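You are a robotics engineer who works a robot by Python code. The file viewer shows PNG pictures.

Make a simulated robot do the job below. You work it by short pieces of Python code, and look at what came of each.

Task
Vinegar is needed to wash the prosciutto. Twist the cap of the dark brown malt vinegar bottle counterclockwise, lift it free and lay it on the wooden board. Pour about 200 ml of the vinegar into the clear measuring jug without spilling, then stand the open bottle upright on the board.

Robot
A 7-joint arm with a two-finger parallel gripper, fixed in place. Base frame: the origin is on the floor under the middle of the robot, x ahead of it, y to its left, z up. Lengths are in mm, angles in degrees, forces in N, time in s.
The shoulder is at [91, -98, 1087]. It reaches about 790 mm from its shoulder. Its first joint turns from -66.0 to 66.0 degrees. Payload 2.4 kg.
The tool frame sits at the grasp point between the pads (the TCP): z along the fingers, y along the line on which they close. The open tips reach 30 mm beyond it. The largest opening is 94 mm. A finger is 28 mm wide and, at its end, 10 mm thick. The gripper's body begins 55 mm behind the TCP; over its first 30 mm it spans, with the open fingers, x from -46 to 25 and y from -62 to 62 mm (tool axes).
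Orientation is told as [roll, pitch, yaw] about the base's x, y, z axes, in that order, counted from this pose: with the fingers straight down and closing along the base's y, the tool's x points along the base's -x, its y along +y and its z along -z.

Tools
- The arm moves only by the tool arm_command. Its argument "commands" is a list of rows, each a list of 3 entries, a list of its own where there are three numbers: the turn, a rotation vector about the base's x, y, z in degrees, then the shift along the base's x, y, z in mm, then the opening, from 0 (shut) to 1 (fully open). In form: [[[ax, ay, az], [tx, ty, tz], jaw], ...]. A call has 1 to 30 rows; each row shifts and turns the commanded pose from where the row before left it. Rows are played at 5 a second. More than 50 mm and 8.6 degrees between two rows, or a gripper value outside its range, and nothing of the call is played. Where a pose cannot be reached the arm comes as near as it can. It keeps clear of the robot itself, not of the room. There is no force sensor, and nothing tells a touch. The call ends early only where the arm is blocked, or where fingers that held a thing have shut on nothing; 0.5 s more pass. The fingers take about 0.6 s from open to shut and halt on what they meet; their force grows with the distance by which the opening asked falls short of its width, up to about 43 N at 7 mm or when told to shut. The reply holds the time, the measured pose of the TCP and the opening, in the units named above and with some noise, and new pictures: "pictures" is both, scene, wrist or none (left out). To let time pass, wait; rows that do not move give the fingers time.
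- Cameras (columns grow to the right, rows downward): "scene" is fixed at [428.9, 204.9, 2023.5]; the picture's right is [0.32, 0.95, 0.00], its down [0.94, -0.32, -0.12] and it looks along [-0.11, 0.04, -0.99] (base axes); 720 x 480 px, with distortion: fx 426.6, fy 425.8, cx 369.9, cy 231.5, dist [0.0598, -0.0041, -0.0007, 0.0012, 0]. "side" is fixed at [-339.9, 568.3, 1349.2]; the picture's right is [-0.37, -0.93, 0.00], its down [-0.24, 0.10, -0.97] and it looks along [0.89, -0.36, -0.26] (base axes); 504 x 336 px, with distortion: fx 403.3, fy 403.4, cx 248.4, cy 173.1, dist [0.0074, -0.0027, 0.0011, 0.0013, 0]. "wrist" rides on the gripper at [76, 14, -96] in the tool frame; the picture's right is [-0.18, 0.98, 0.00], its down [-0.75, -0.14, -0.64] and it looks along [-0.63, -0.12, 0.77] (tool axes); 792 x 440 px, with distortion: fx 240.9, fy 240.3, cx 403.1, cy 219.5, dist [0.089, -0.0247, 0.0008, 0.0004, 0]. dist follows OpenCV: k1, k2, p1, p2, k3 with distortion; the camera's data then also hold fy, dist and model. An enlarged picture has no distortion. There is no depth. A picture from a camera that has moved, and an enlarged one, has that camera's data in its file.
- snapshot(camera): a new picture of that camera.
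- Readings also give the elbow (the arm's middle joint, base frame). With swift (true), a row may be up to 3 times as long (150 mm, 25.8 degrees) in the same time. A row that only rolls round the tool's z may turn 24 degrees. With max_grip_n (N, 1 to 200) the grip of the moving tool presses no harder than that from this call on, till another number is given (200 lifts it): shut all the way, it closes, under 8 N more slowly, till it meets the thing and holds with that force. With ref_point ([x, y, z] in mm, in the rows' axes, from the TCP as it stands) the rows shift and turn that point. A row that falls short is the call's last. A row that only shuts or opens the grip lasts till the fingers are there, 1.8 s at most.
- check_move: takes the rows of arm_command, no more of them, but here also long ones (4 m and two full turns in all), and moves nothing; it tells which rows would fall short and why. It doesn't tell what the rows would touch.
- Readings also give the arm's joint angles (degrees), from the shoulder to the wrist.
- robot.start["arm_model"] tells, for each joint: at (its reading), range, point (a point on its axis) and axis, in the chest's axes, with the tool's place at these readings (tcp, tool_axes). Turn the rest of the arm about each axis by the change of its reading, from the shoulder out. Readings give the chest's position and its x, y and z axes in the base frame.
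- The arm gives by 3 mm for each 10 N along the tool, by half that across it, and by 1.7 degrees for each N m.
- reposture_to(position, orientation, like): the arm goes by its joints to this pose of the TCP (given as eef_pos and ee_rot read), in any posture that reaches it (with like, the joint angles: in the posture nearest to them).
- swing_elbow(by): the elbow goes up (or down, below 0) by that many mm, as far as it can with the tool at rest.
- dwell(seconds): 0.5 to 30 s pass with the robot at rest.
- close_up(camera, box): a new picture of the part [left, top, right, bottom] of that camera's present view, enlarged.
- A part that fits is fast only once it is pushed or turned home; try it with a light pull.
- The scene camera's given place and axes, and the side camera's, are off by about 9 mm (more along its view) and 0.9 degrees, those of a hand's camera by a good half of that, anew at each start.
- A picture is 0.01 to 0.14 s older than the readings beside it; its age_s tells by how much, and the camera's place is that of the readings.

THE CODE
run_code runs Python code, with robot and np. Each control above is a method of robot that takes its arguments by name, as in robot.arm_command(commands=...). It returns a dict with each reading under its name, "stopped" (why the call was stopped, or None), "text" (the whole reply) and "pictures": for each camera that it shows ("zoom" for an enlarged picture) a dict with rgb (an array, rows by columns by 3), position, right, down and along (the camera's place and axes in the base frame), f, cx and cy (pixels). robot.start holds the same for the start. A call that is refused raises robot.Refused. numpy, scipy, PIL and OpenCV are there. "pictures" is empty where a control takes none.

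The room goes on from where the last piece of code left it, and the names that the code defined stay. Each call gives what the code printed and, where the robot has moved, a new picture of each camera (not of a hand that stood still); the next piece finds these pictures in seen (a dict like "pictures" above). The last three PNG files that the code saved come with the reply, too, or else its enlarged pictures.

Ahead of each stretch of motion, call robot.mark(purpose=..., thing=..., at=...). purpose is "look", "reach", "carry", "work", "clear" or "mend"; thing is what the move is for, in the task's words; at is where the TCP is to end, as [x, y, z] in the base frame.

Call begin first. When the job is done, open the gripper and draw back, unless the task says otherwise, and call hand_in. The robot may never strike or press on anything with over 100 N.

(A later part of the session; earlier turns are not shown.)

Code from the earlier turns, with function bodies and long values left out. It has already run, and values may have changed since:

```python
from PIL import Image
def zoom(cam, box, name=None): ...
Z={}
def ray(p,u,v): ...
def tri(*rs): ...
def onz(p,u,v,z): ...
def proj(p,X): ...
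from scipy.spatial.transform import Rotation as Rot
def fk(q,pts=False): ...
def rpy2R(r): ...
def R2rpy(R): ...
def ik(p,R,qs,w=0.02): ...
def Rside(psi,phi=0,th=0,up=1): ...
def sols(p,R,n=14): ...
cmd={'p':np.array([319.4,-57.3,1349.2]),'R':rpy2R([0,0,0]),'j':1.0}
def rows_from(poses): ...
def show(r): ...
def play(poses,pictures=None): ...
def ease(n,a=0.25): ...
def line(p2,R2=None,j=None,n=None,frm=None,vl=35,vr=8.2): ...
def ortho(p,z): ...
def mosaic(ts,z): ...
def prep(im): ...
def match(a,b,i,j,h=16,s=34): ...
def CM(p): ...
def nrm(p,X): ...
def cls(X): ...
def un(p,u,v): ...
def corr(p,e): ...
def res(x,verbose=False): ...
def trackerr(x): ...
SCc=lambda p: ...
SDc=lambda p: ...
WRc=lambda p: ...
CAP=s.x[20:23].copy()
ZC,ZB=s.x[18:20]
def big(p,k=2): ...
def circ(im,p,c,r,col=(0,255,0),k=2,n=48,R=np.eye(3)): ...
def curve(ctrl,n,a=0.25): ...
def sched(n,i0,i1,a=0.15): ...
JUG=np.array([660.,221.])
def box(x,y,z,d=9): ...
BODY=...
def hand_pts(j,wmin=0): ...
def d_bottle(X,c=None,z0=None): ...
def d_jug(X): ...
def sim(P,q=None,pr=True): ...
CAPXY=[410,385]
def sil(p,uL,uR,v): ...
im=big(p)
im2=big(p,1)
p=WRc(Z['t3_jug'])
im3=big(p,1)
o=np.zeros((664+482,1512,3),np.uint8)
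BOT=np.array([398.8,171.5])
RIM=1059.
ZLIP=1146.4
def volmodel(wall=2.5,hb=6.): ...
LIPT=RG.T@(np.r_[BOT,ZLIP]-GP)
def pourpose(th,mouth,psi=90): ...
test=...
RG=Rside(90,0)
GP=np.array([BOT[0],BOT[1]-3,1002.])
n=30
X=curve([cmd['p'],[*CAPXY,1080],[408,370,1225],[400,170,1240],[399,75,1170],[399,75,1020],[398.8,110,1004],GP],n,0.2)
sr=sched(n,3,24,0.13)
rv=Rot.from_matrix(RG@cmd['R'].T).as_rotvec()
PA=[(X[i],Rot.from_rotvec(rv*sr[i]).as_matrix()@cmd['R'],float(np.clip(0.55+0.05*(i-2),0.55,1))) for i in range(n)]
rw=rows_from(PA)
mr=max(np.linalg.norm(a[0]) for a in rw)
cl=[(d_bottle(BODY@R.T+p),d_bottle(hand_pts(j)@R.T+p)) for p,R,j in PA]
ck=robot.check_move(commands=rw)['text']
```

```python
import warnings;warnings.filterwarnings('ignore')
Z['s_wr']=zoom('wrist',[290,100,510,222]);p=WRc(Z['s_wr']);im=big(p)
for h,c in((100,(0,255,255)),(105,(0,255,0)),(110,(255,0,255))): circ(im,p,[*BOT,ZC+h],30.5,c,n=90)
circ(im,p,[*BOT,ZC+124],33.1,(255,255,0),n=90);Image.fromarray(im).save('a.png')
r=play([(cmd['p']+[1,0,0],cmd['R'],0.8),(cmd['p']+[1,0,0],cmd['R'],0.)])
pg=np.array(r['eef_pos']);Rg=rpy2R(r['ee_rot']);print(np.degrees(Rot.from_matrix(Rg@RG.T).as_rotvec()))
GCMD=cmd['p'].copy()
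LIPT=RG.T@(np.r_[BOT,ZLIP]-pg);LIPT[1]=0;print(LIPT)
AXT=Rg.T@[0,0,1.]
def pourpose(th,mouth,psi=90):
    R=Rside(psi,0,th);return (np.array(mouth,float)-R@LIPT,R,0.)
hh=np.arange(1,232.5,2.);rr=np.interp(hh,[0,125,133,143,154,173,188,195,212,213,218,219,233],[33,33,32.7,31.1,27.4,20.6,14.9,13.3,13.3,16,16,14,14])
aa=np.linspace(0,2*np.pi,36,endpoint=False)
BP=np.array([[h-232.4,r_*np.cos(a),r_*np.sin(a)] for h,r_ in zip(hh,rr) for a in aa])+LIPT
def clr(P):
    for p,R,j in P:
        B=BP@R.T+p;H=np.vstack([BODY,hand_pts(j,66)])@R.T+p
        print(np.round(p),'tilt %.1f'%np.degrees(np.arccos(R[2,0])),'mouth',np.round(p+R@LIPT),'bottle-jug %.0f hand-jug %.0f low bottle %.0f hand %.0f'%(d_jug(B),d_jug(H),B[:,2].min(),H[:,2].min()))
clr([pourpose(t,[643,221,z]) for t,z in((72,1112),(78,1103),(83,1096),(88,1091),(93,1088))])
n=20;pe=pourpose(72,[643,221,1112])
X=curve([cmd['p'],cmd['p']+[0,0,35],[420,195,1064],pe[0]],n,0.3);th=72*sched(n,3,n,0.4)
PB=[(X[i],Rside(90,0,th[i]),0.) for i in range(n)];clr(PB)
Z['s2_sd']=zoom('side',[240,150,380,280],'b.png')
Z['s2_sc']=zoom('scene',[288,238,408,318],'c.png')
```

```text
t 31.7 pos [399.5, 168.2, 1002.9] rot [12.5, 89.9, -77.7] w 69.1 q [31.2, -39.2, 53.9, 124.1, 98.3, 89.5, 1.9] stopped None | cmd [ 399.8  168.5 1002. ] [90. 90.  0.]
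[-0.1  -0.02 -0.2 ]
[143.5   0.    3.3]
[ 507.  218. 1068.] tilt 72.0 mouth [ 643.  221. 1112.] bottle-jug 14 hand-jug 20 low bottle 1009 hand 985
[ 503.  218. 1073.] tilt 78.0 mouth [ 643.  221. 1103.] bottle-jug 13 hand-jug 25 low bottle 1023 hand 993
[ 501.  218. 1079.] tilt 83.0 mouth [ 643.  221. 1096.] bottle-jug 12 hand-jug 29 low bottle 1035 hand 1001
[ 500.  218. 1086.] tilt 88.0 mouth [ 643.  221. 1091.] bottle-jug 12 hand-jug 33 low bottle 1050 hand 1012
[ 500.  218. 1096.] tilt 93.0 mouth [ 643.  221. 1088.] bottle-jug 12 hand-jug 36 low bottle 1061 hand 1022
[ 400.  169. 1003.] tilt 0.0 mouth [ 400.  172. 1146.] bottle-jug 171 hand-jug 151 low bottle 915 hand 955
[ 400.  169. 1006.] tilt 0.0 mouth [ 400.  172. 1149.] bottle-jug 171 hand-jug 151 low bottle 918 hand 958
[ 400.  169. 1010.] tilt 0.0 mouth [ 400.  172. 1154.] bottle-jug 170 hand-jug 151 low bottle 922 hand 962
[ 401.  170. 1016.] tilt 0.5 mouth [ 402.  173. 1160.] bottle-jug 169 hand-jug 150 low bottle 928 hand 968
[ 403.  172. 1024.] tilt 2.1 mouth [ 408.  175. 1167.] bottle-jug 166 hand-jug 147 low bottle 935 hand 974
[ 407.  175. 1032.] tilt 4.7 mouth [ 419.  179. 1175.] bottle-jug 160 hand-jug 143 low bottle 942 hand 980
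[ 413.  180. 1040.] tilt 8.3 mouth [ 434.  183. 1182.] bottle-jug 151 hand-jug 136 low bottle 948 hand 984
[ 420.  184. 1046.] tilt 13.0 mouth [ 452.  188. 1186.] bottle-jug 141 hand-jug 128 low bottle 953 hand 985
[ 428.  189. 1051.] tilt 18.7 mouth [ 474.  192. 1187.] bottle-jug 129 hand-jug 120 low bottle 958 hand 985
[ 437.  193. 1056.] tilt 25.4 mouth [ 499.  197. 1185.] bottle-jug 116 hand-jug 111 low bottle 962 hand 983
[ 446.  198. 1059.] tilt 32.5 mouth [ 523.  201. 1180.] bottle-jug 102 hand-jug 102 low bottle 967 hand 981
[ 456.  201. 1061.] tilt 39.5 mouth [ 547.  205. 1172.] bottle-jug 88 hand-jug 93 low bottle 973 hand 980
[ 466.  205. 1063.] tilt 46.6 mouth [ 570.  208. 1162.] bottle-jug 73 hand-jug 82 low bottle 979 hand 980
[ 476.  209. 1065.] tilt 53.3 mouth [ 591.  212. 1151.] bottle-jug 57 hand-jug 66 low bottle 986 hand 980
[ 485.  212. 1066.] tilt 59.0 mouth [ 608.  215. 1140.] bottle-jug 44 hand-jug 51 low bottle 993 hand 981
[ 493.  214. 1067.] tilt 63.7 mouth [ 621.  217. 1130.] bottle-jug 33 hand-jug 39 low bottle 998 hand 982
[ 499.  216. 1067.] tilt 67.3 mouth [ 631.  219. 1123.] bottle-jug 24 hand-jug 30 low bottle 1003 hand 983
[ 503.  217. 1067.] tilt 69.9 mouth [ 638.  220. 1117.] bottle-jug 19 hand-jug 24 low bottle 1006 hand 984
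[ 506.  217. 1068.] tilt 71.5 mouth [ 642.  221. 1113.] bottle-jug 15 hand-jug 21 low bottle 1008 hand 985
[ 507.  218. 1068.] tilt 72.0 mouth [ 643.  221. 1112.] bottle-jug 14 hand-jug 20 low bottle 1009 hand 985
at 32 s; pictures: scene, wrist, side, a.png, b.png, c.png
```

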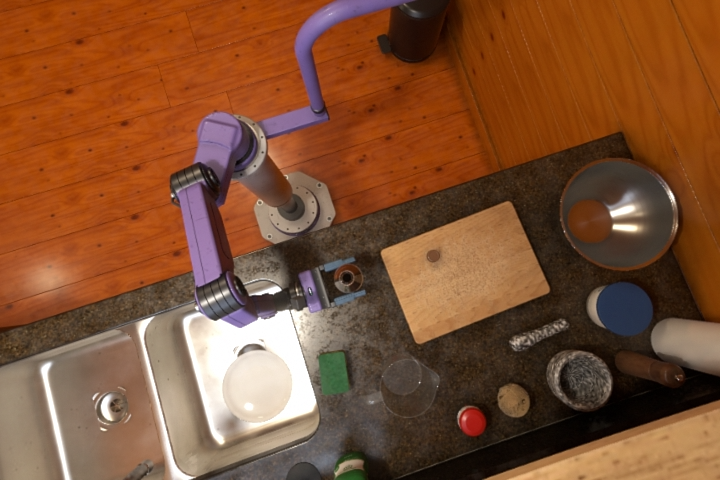

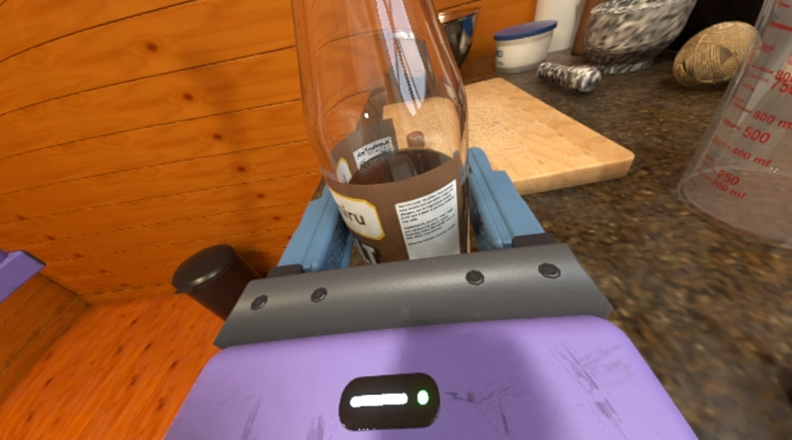

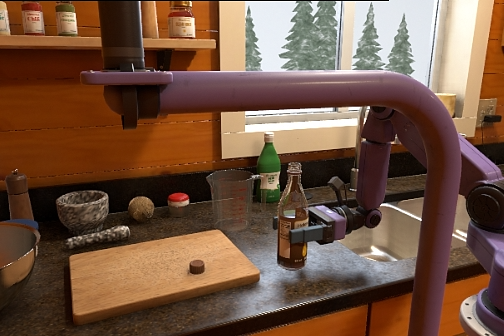

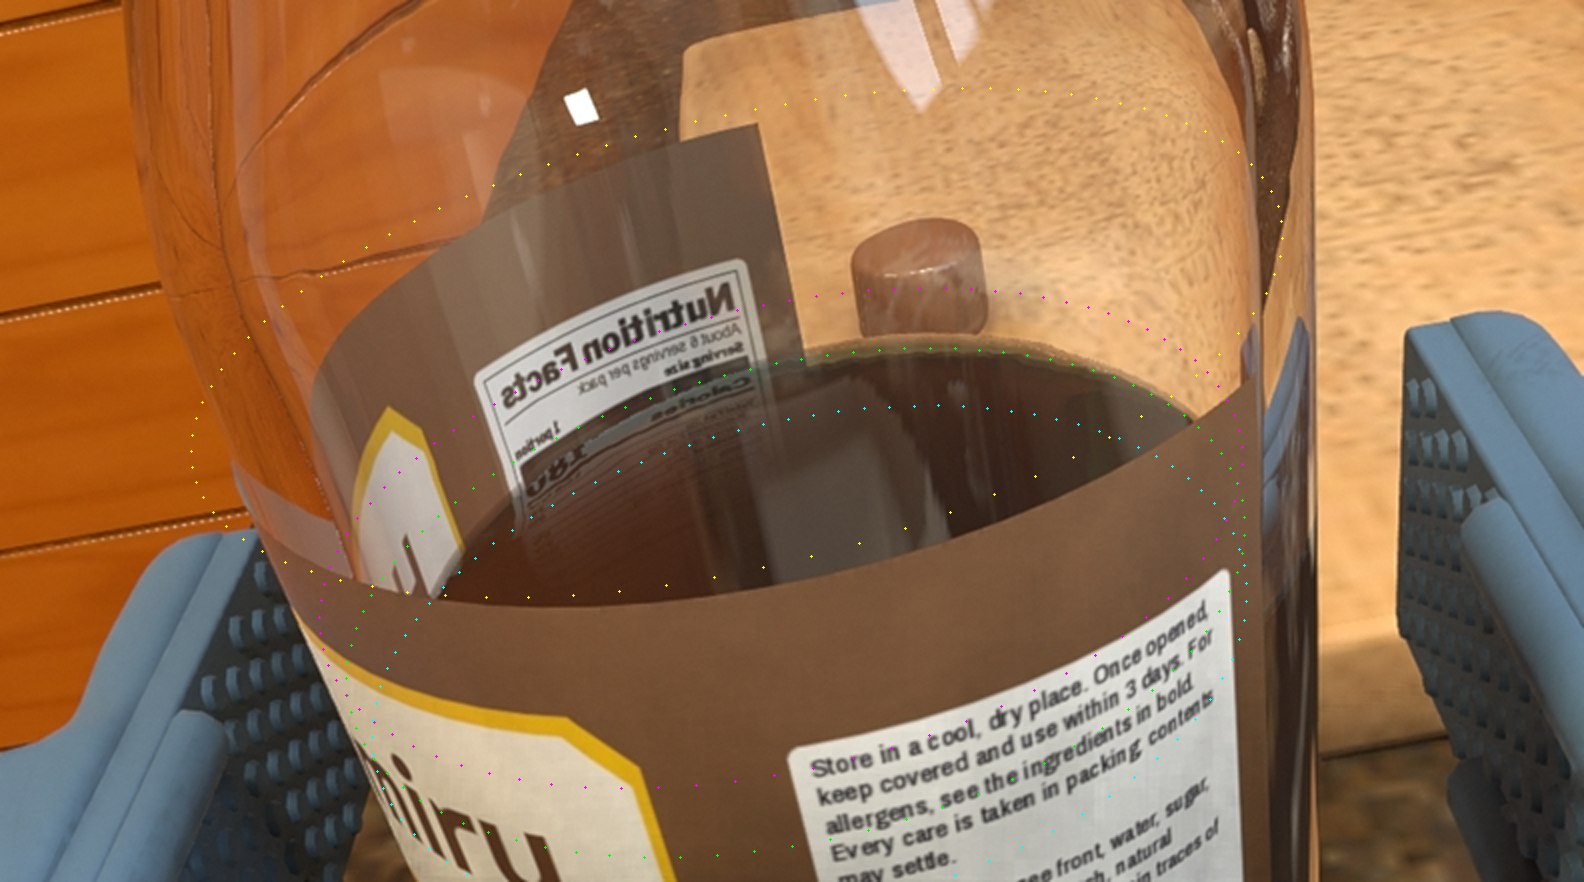

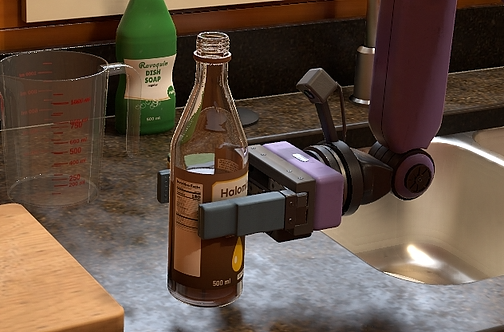

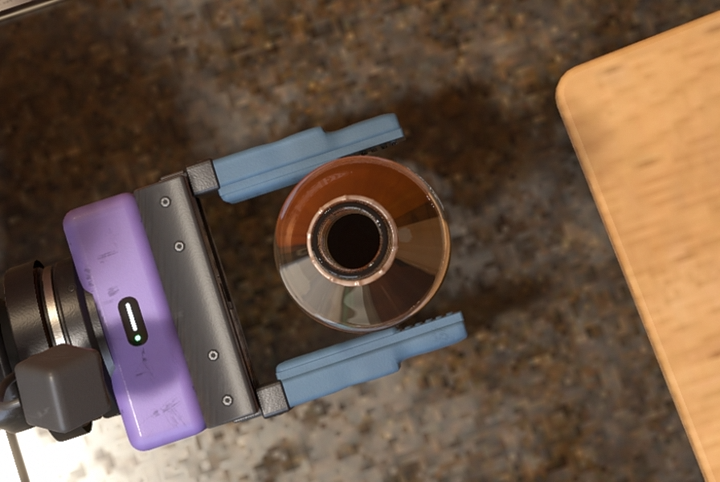

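```python
n=22;pe=pourpose(72,[642,221,1115])
X=curve([cmd['p'],cmd['p']+[0,0,35],[420,195,1066],pe[0]],n,0.3);th=72*sched(n,3,n,0.42)
PB=[(X[i],Rside(90,0,th[i]),0.) for i in range(n)]
ck=robot.check_move(commands=rows_from(PB))['text'];print(ck);assert 'every row' in ck
robot.mark(purpose='carry',thing='malt vinegar bottle',at=pe[0].tolist())
r=play(PB)
def look(r,tag):
    p=np.array(r['eef_pos']);R=rpy2R(r['ee_rot']);m=p+R@LIPT;print('tilt',np.degrees(np.arccos(R[2,0])),'mouth',m,'w',r['width'])
    Rm=R[:,[1,2,0]]
    Z[tag+'sc']=zoom('scene',[320,300,500,420]);q=SCc(Z[tag+'sc']);im=big(q,1);circ(im,q,m,13,k=1,R=Rm,n=16);Image.fromarray(im).save('a.png')
    Z[tag+'sd']=zoom('side',[185,135,335,235]);q=SDc(Z[tag+'sd']);im=big(q);circ(im,q,m,13,R=Rm,n=24);Image.fromarray(im).save('b.png')
    Z[tag+'lv']=zoom('side',[191,182,275,238]);Image.fromarray(big(Z[tag+'lv'])).save('c.png')
look(r,'p0')
```

```text
every row is in reach
t 36.6 pos [504.1, 218.5, 1070.2] rot [-89.8, 18.0, 180.0] w 69.5 q [17.0, -26.0, 47.7, 104.9, 98.1, 85.7, 99.1] stopped None | cmd [ 505.52  217.7  1070.66] [-90.  18. 180.]
tilt 72.0 mouth [ 640.58  221.8  1114.53] w 69.5
at 37 s; pictures: scene, wrist, side, a.png, b.png, c.png
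```

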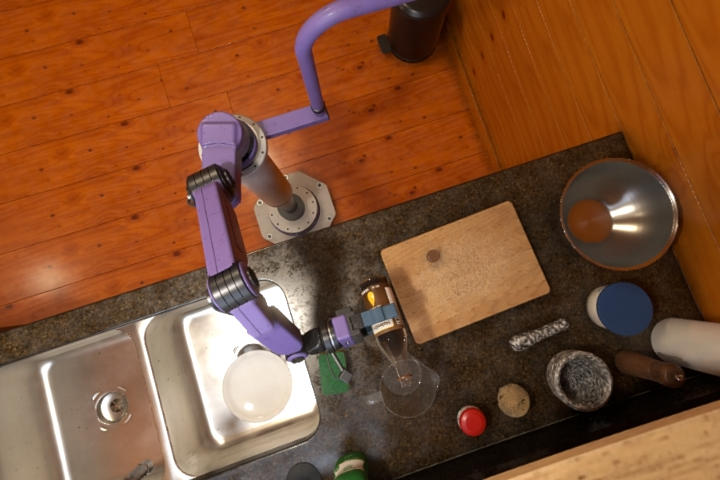

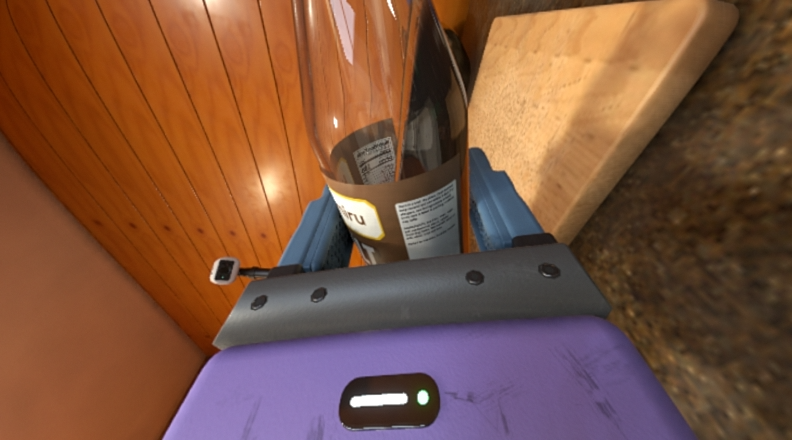

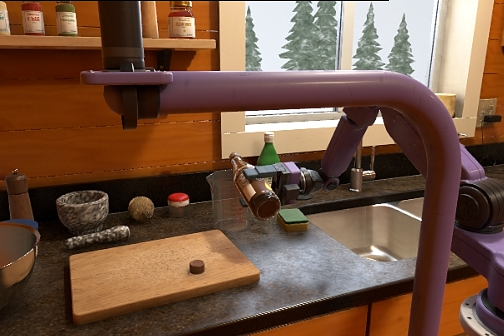

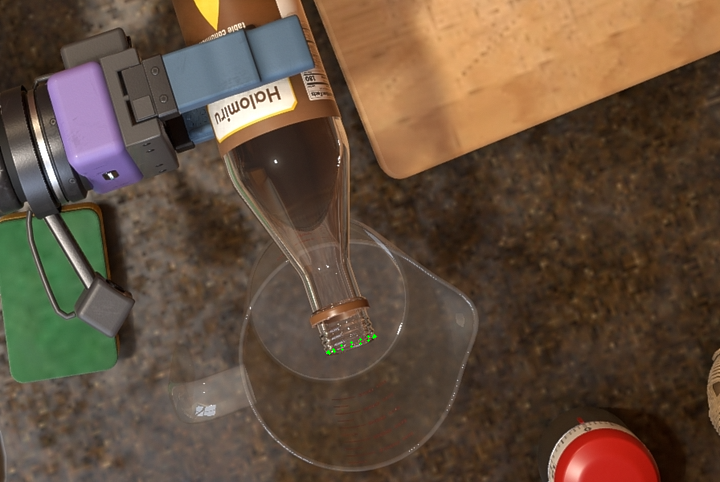

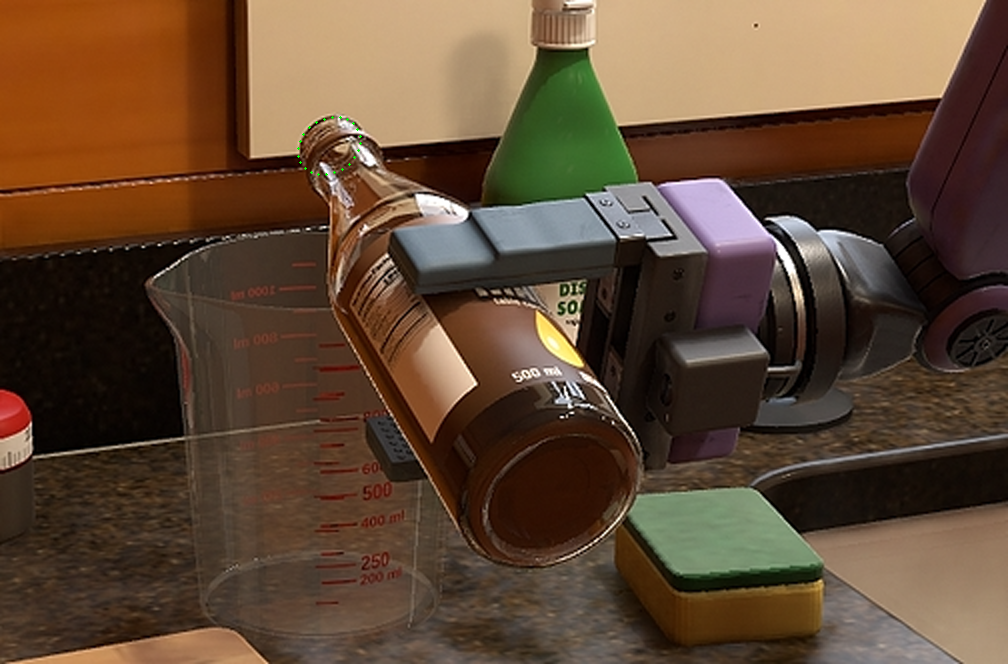

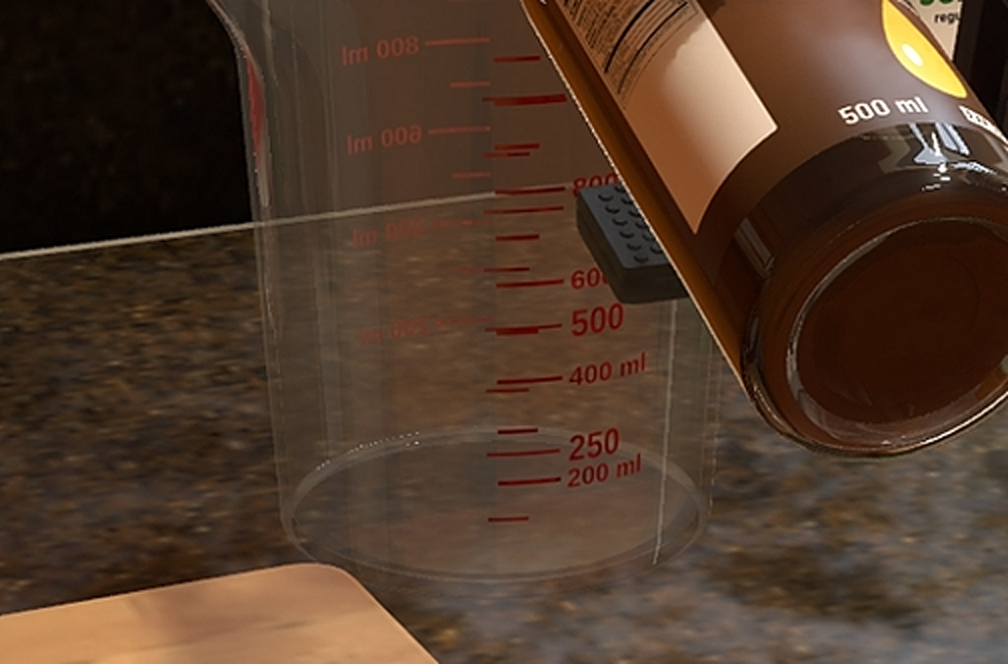

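```python
def pp(th): return pourpose(th,[np.interp(th,[72,83],[642,645]),220.5,np.interp(th,[72,78,83,88,93,98],[1115,1104,1096,1091,1088,1086])])
robot.mark(purpose='work',thing='pour the vinegar into the measuring jug',at=pp(92)[0].tolist())
r=play([pp(t) for t in (72.7,74.2,76.2,78.2,80.1,81.8,83.3,84.6,85.7,86.7,87.5,88.1,88.5)])
lv=[zoom('side',[191,160,311,240])]
look(r,'p1')
lv.append(zoom('side',[191,160,311,240]))
Image.fromarray(np.vstack([np.hstack([a['rgb'] for a in lv]),big(Z['p1lv'])])).save('c.png')
```

```text
t 39.4 pos [500.4, 218.1, 1085.0] rot [-89.9, 1.4, -179.9] w 69.5 q [16.0, -24.7, 44.5, 106.7, 97.6, 85.8, 117.0] stopped None | cmd [ 501.55  217.2  1086.94] [-90.    1.5 180. ]
tilt 88.6 mouth [ 643.85  221.65 1088.5 ] w 69.5
at 41 s; pictures: scene, wrist, side, a.png, b.png, c.png
```

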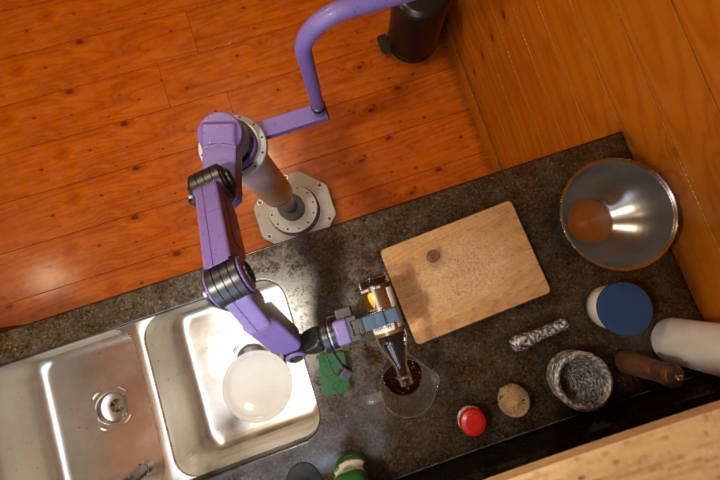

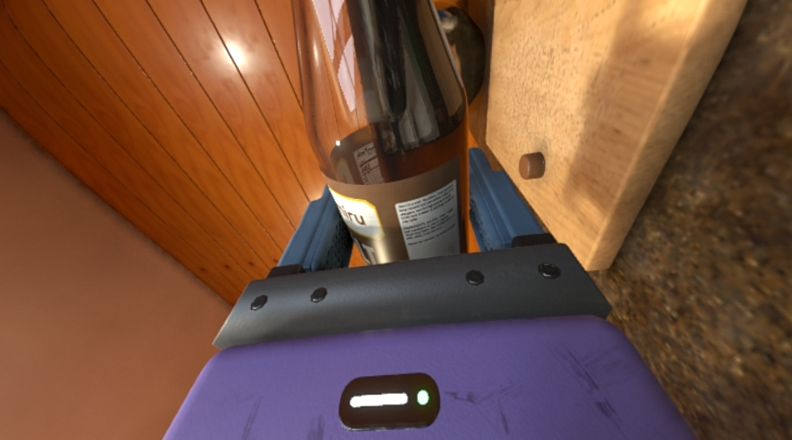

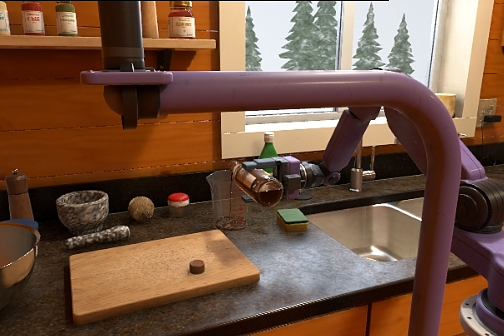

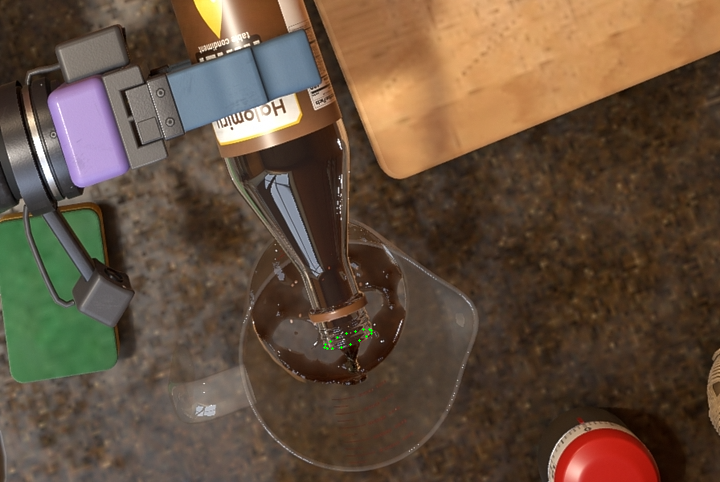

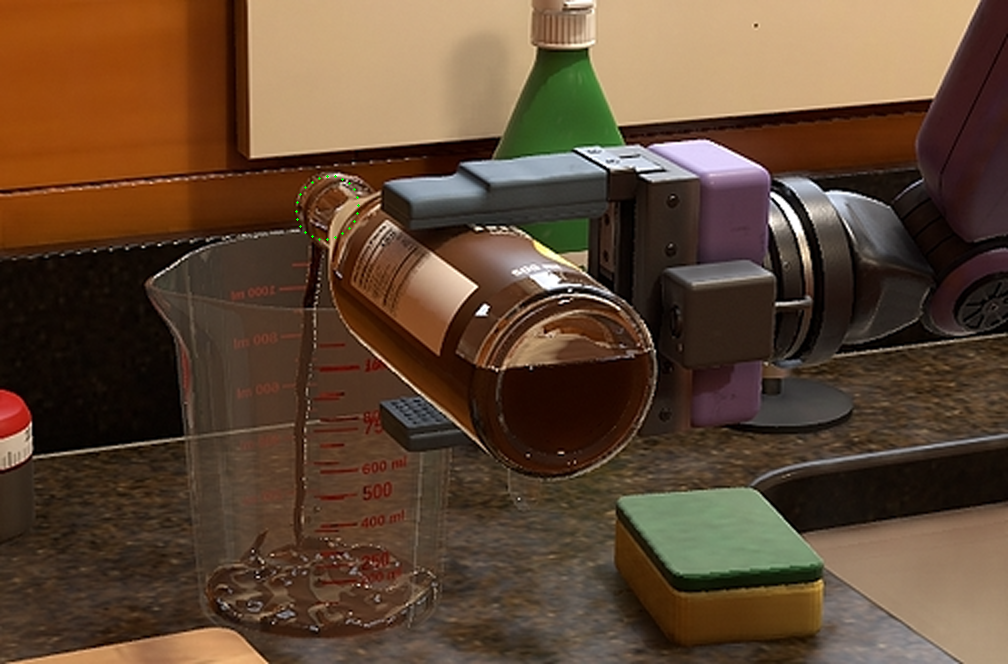

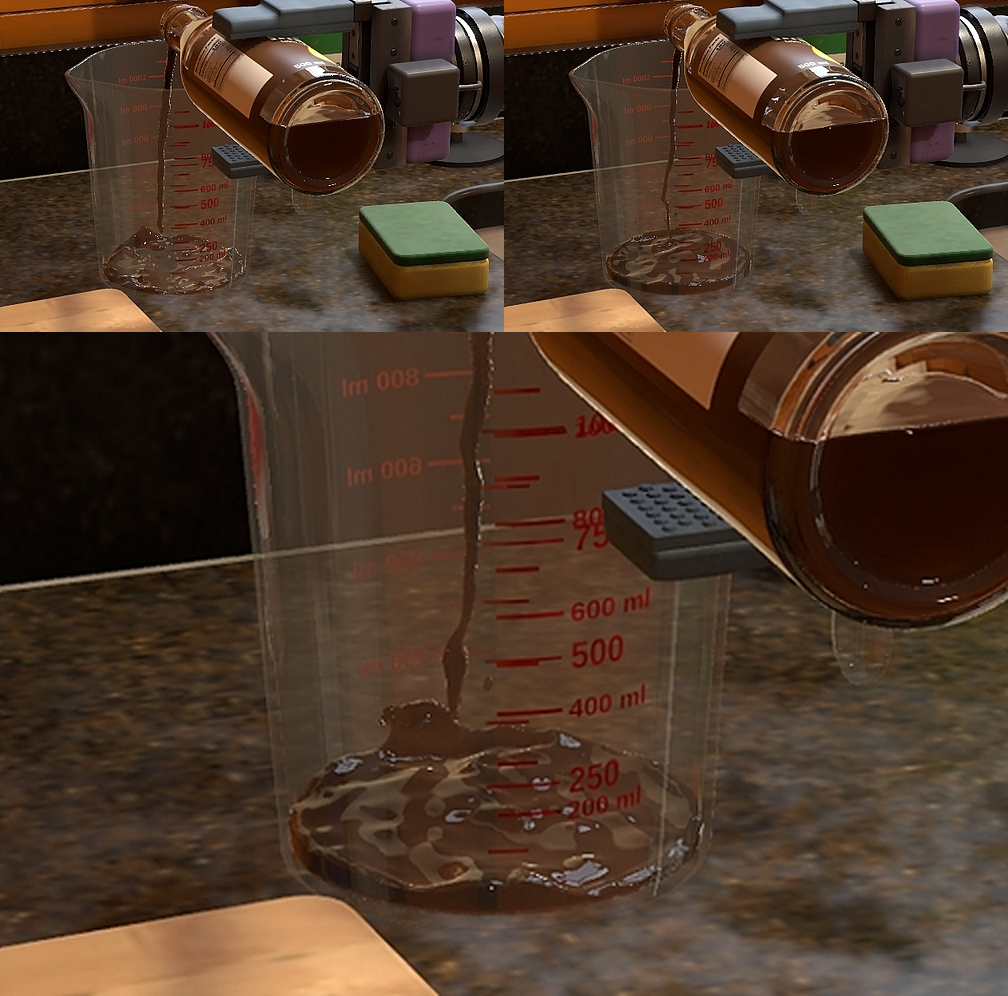

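```python
r=play([pp(t) for t in np.linspace(88.5,92,15)[1:]])
a=zoom('side',[191,182,275,238]);b=zoom('side',[191,150,311,230])
R=rpy2R(r['ee_rot']);print(np.degrees(np.arccos(R[2,0])),np.array(r['eef_pos'])+R@LIPT)
Image.fromarray(big(a)).save('a.png',compress_level=1);Image.fromarray(big(b)).save('b.png',compress_level=1)
```

```text
t 46.6 pos [500.7, 218.7, 1091.4] rot [-89.7, -2.0, -179.9] w 69.3 q [15.7, -24.3, 43.4, 106.6, 97.3, 85.5, 121.6] stopped None | cmd [ 501.59  217.2  1093.61] [ -90.   -2. -180.]
92.0 [ 644.11  222.25 1086.37]
at 47 s; pictures: scene, wrist, side, a.png, b.png
```

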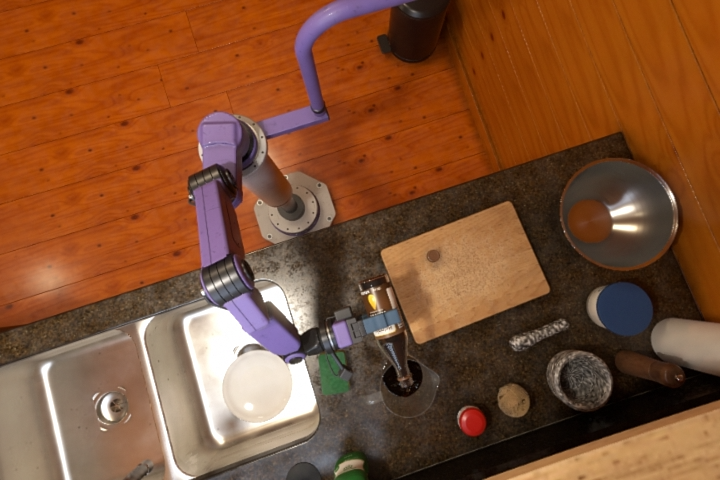

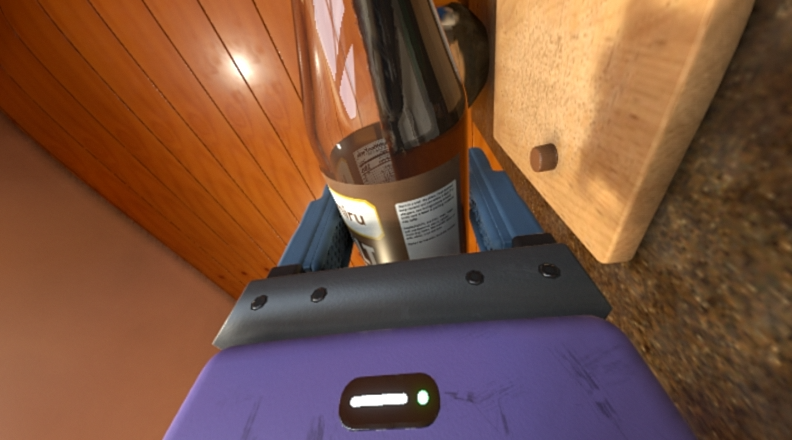

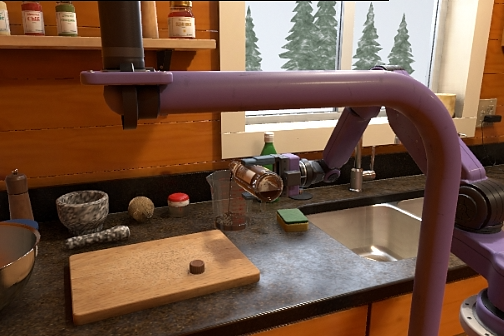

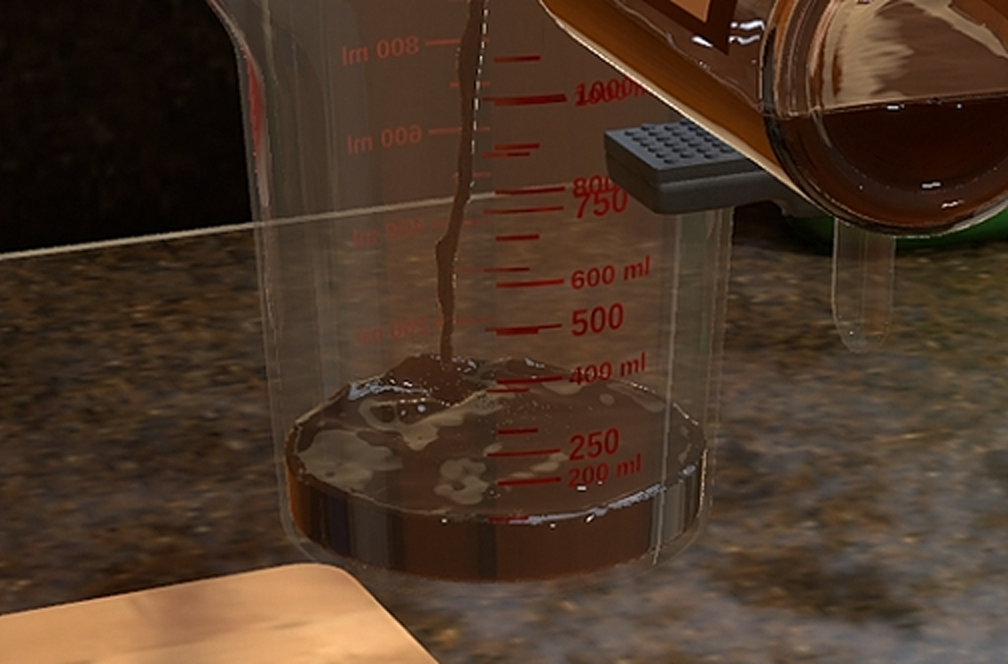

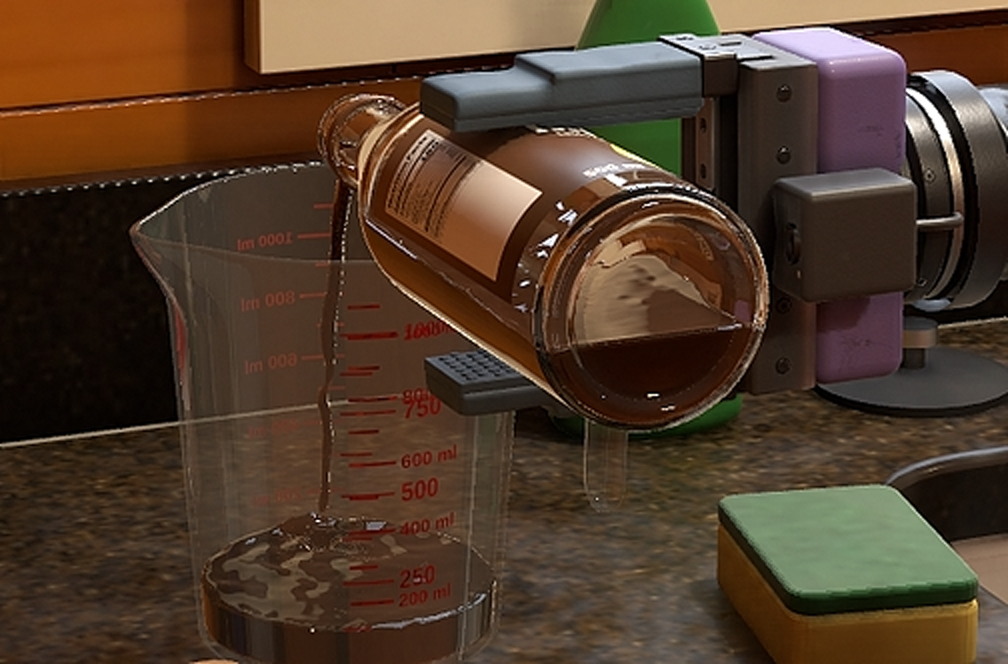

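```python
def level():
    a=zoom('side',[191,182,275,238]);b=zoom('side',[191,150,311,230])
    Image.fromarray(big(a)).save('a.png',compress_level=1);Image.fromarray(big(b)).save('b.png',compress_level=1);return a
a=level()
```

```text
at 50 s; pictures: a.png, b.png
```

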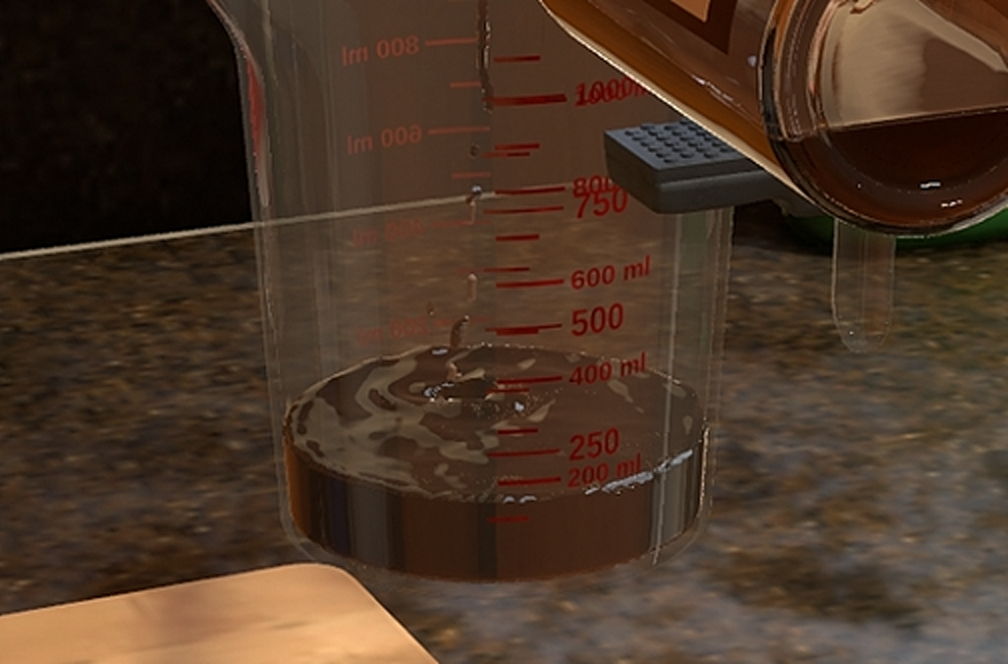

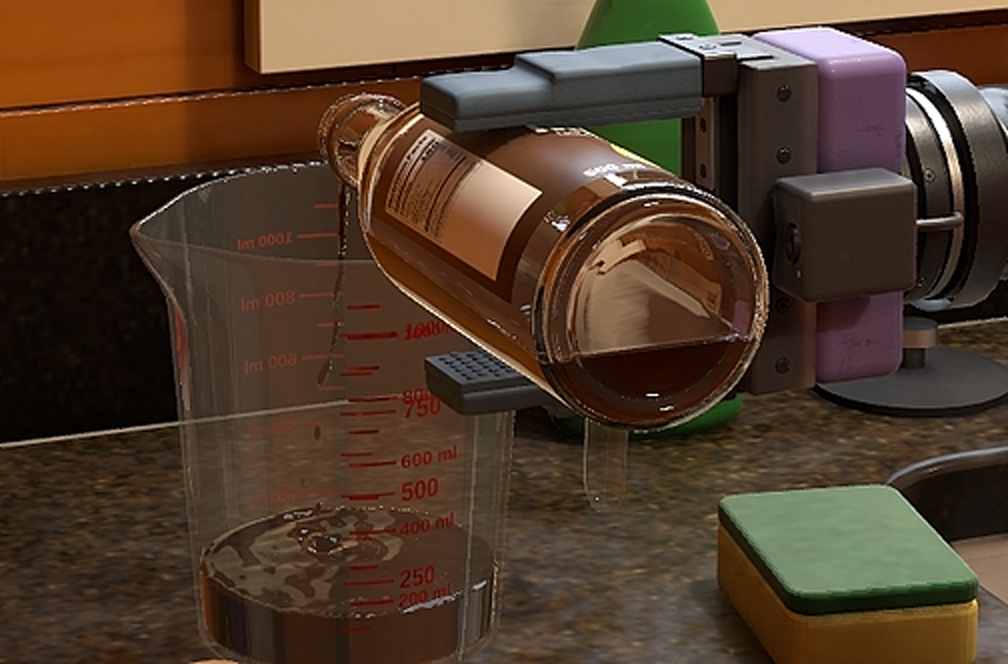

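```python
r=play([pp(t) for t in (92.35,92.75,93.1)]+[pp(93.1)]*9)
a=level()
R=rpy2R(r['ee_rot']);print(np.degrees(np.arccos(R[2,0])),np.array(r['eef_pos'])+R@LIPT)
```

```text
t 55.5 pos [502.1, 217.8, 1094.9] rot [-90.0, -3.0, -179.9] w 69.3 q [15.6, -24.2, 43.2, 106.7, 97.4, 85.7, 122.9] stopped None | cmd [ 501.71  217.2  1095.72] [ -90.    -3.1 -180. ]
93.0 [ 645.4   221.35 1087.39]
at 56 s; pictures: scene, wrist, side, a.png, b.png
```

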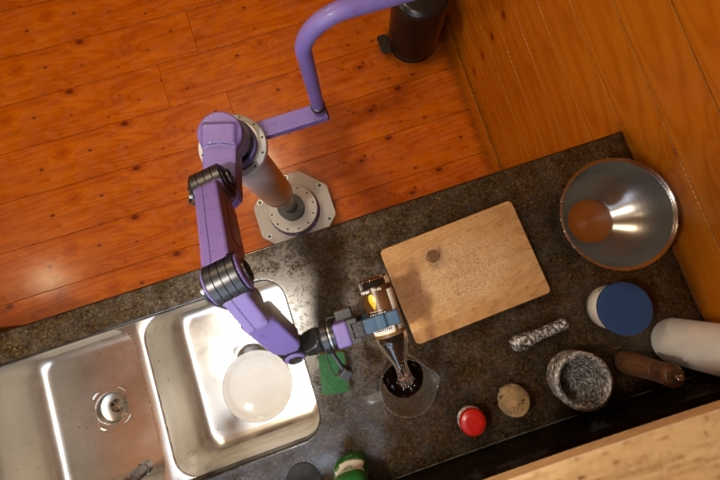

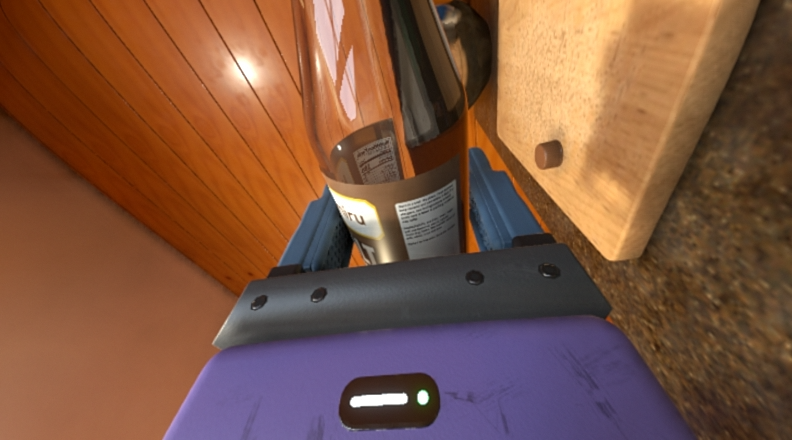

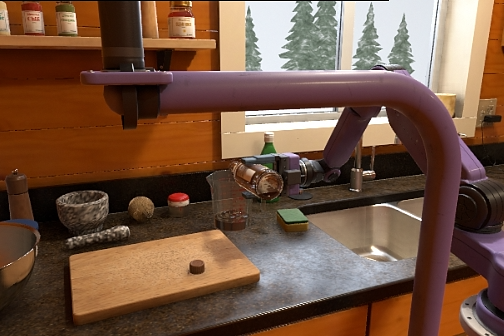

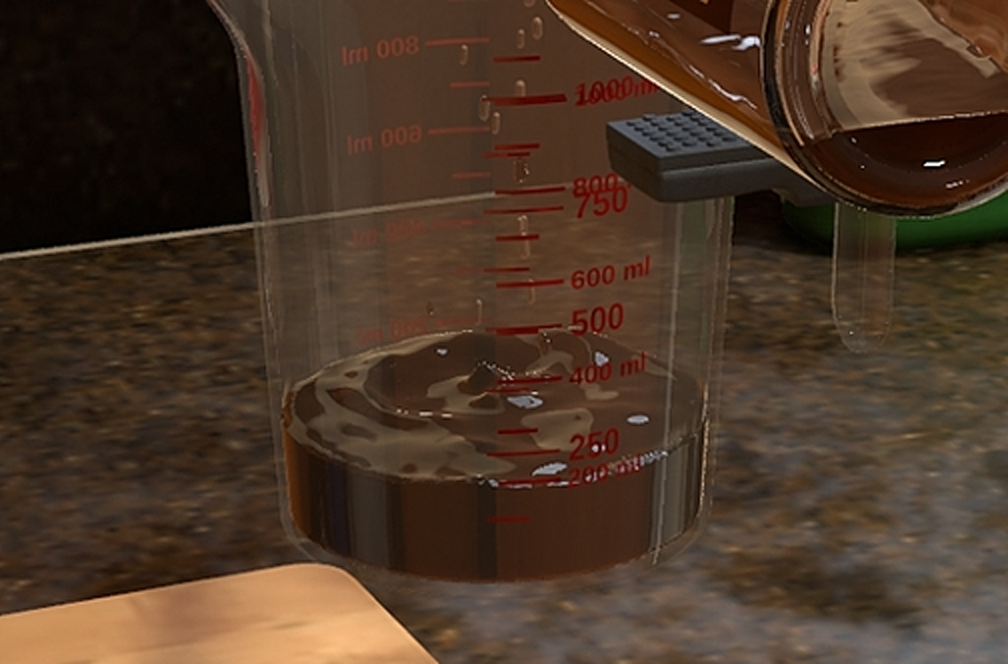

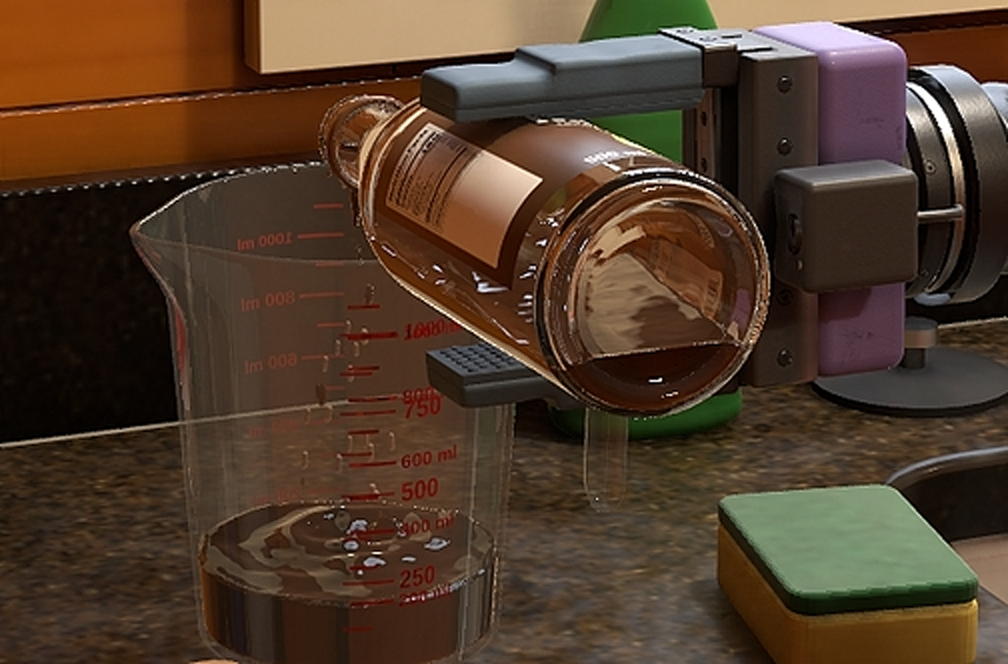

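```python
def pb(th): return pourpose(th,[np.interp(th,[72,83,93.1],[651,652,645]),220.5,np.interp(th,[72,78,83,88,93.1],[1121,1110,1102,1095,1088])])
r=play([pb(t) for t in (91.6,88.8,85.2,81.4,77.9,75,73,72)])
look(r,'p3')
```

```text
t 60.8 pos [514.7, 218.0, 1075.9] rot [-89.9, 17.9, -179.8] w 69.3 q [15.9, -24.2, 47.7, 102.5, 97.0, 85.9, 101.6] stopped None | cmd [ 514.52  217.2  1076.66] [-90.  18. 180.]
tilt 72.10000000000001 mouth [ 651.24  221.78 1120.  ] w 69.3
at 61 s; pictures: scene, wrist, side, a.png, b.png, c.png
```

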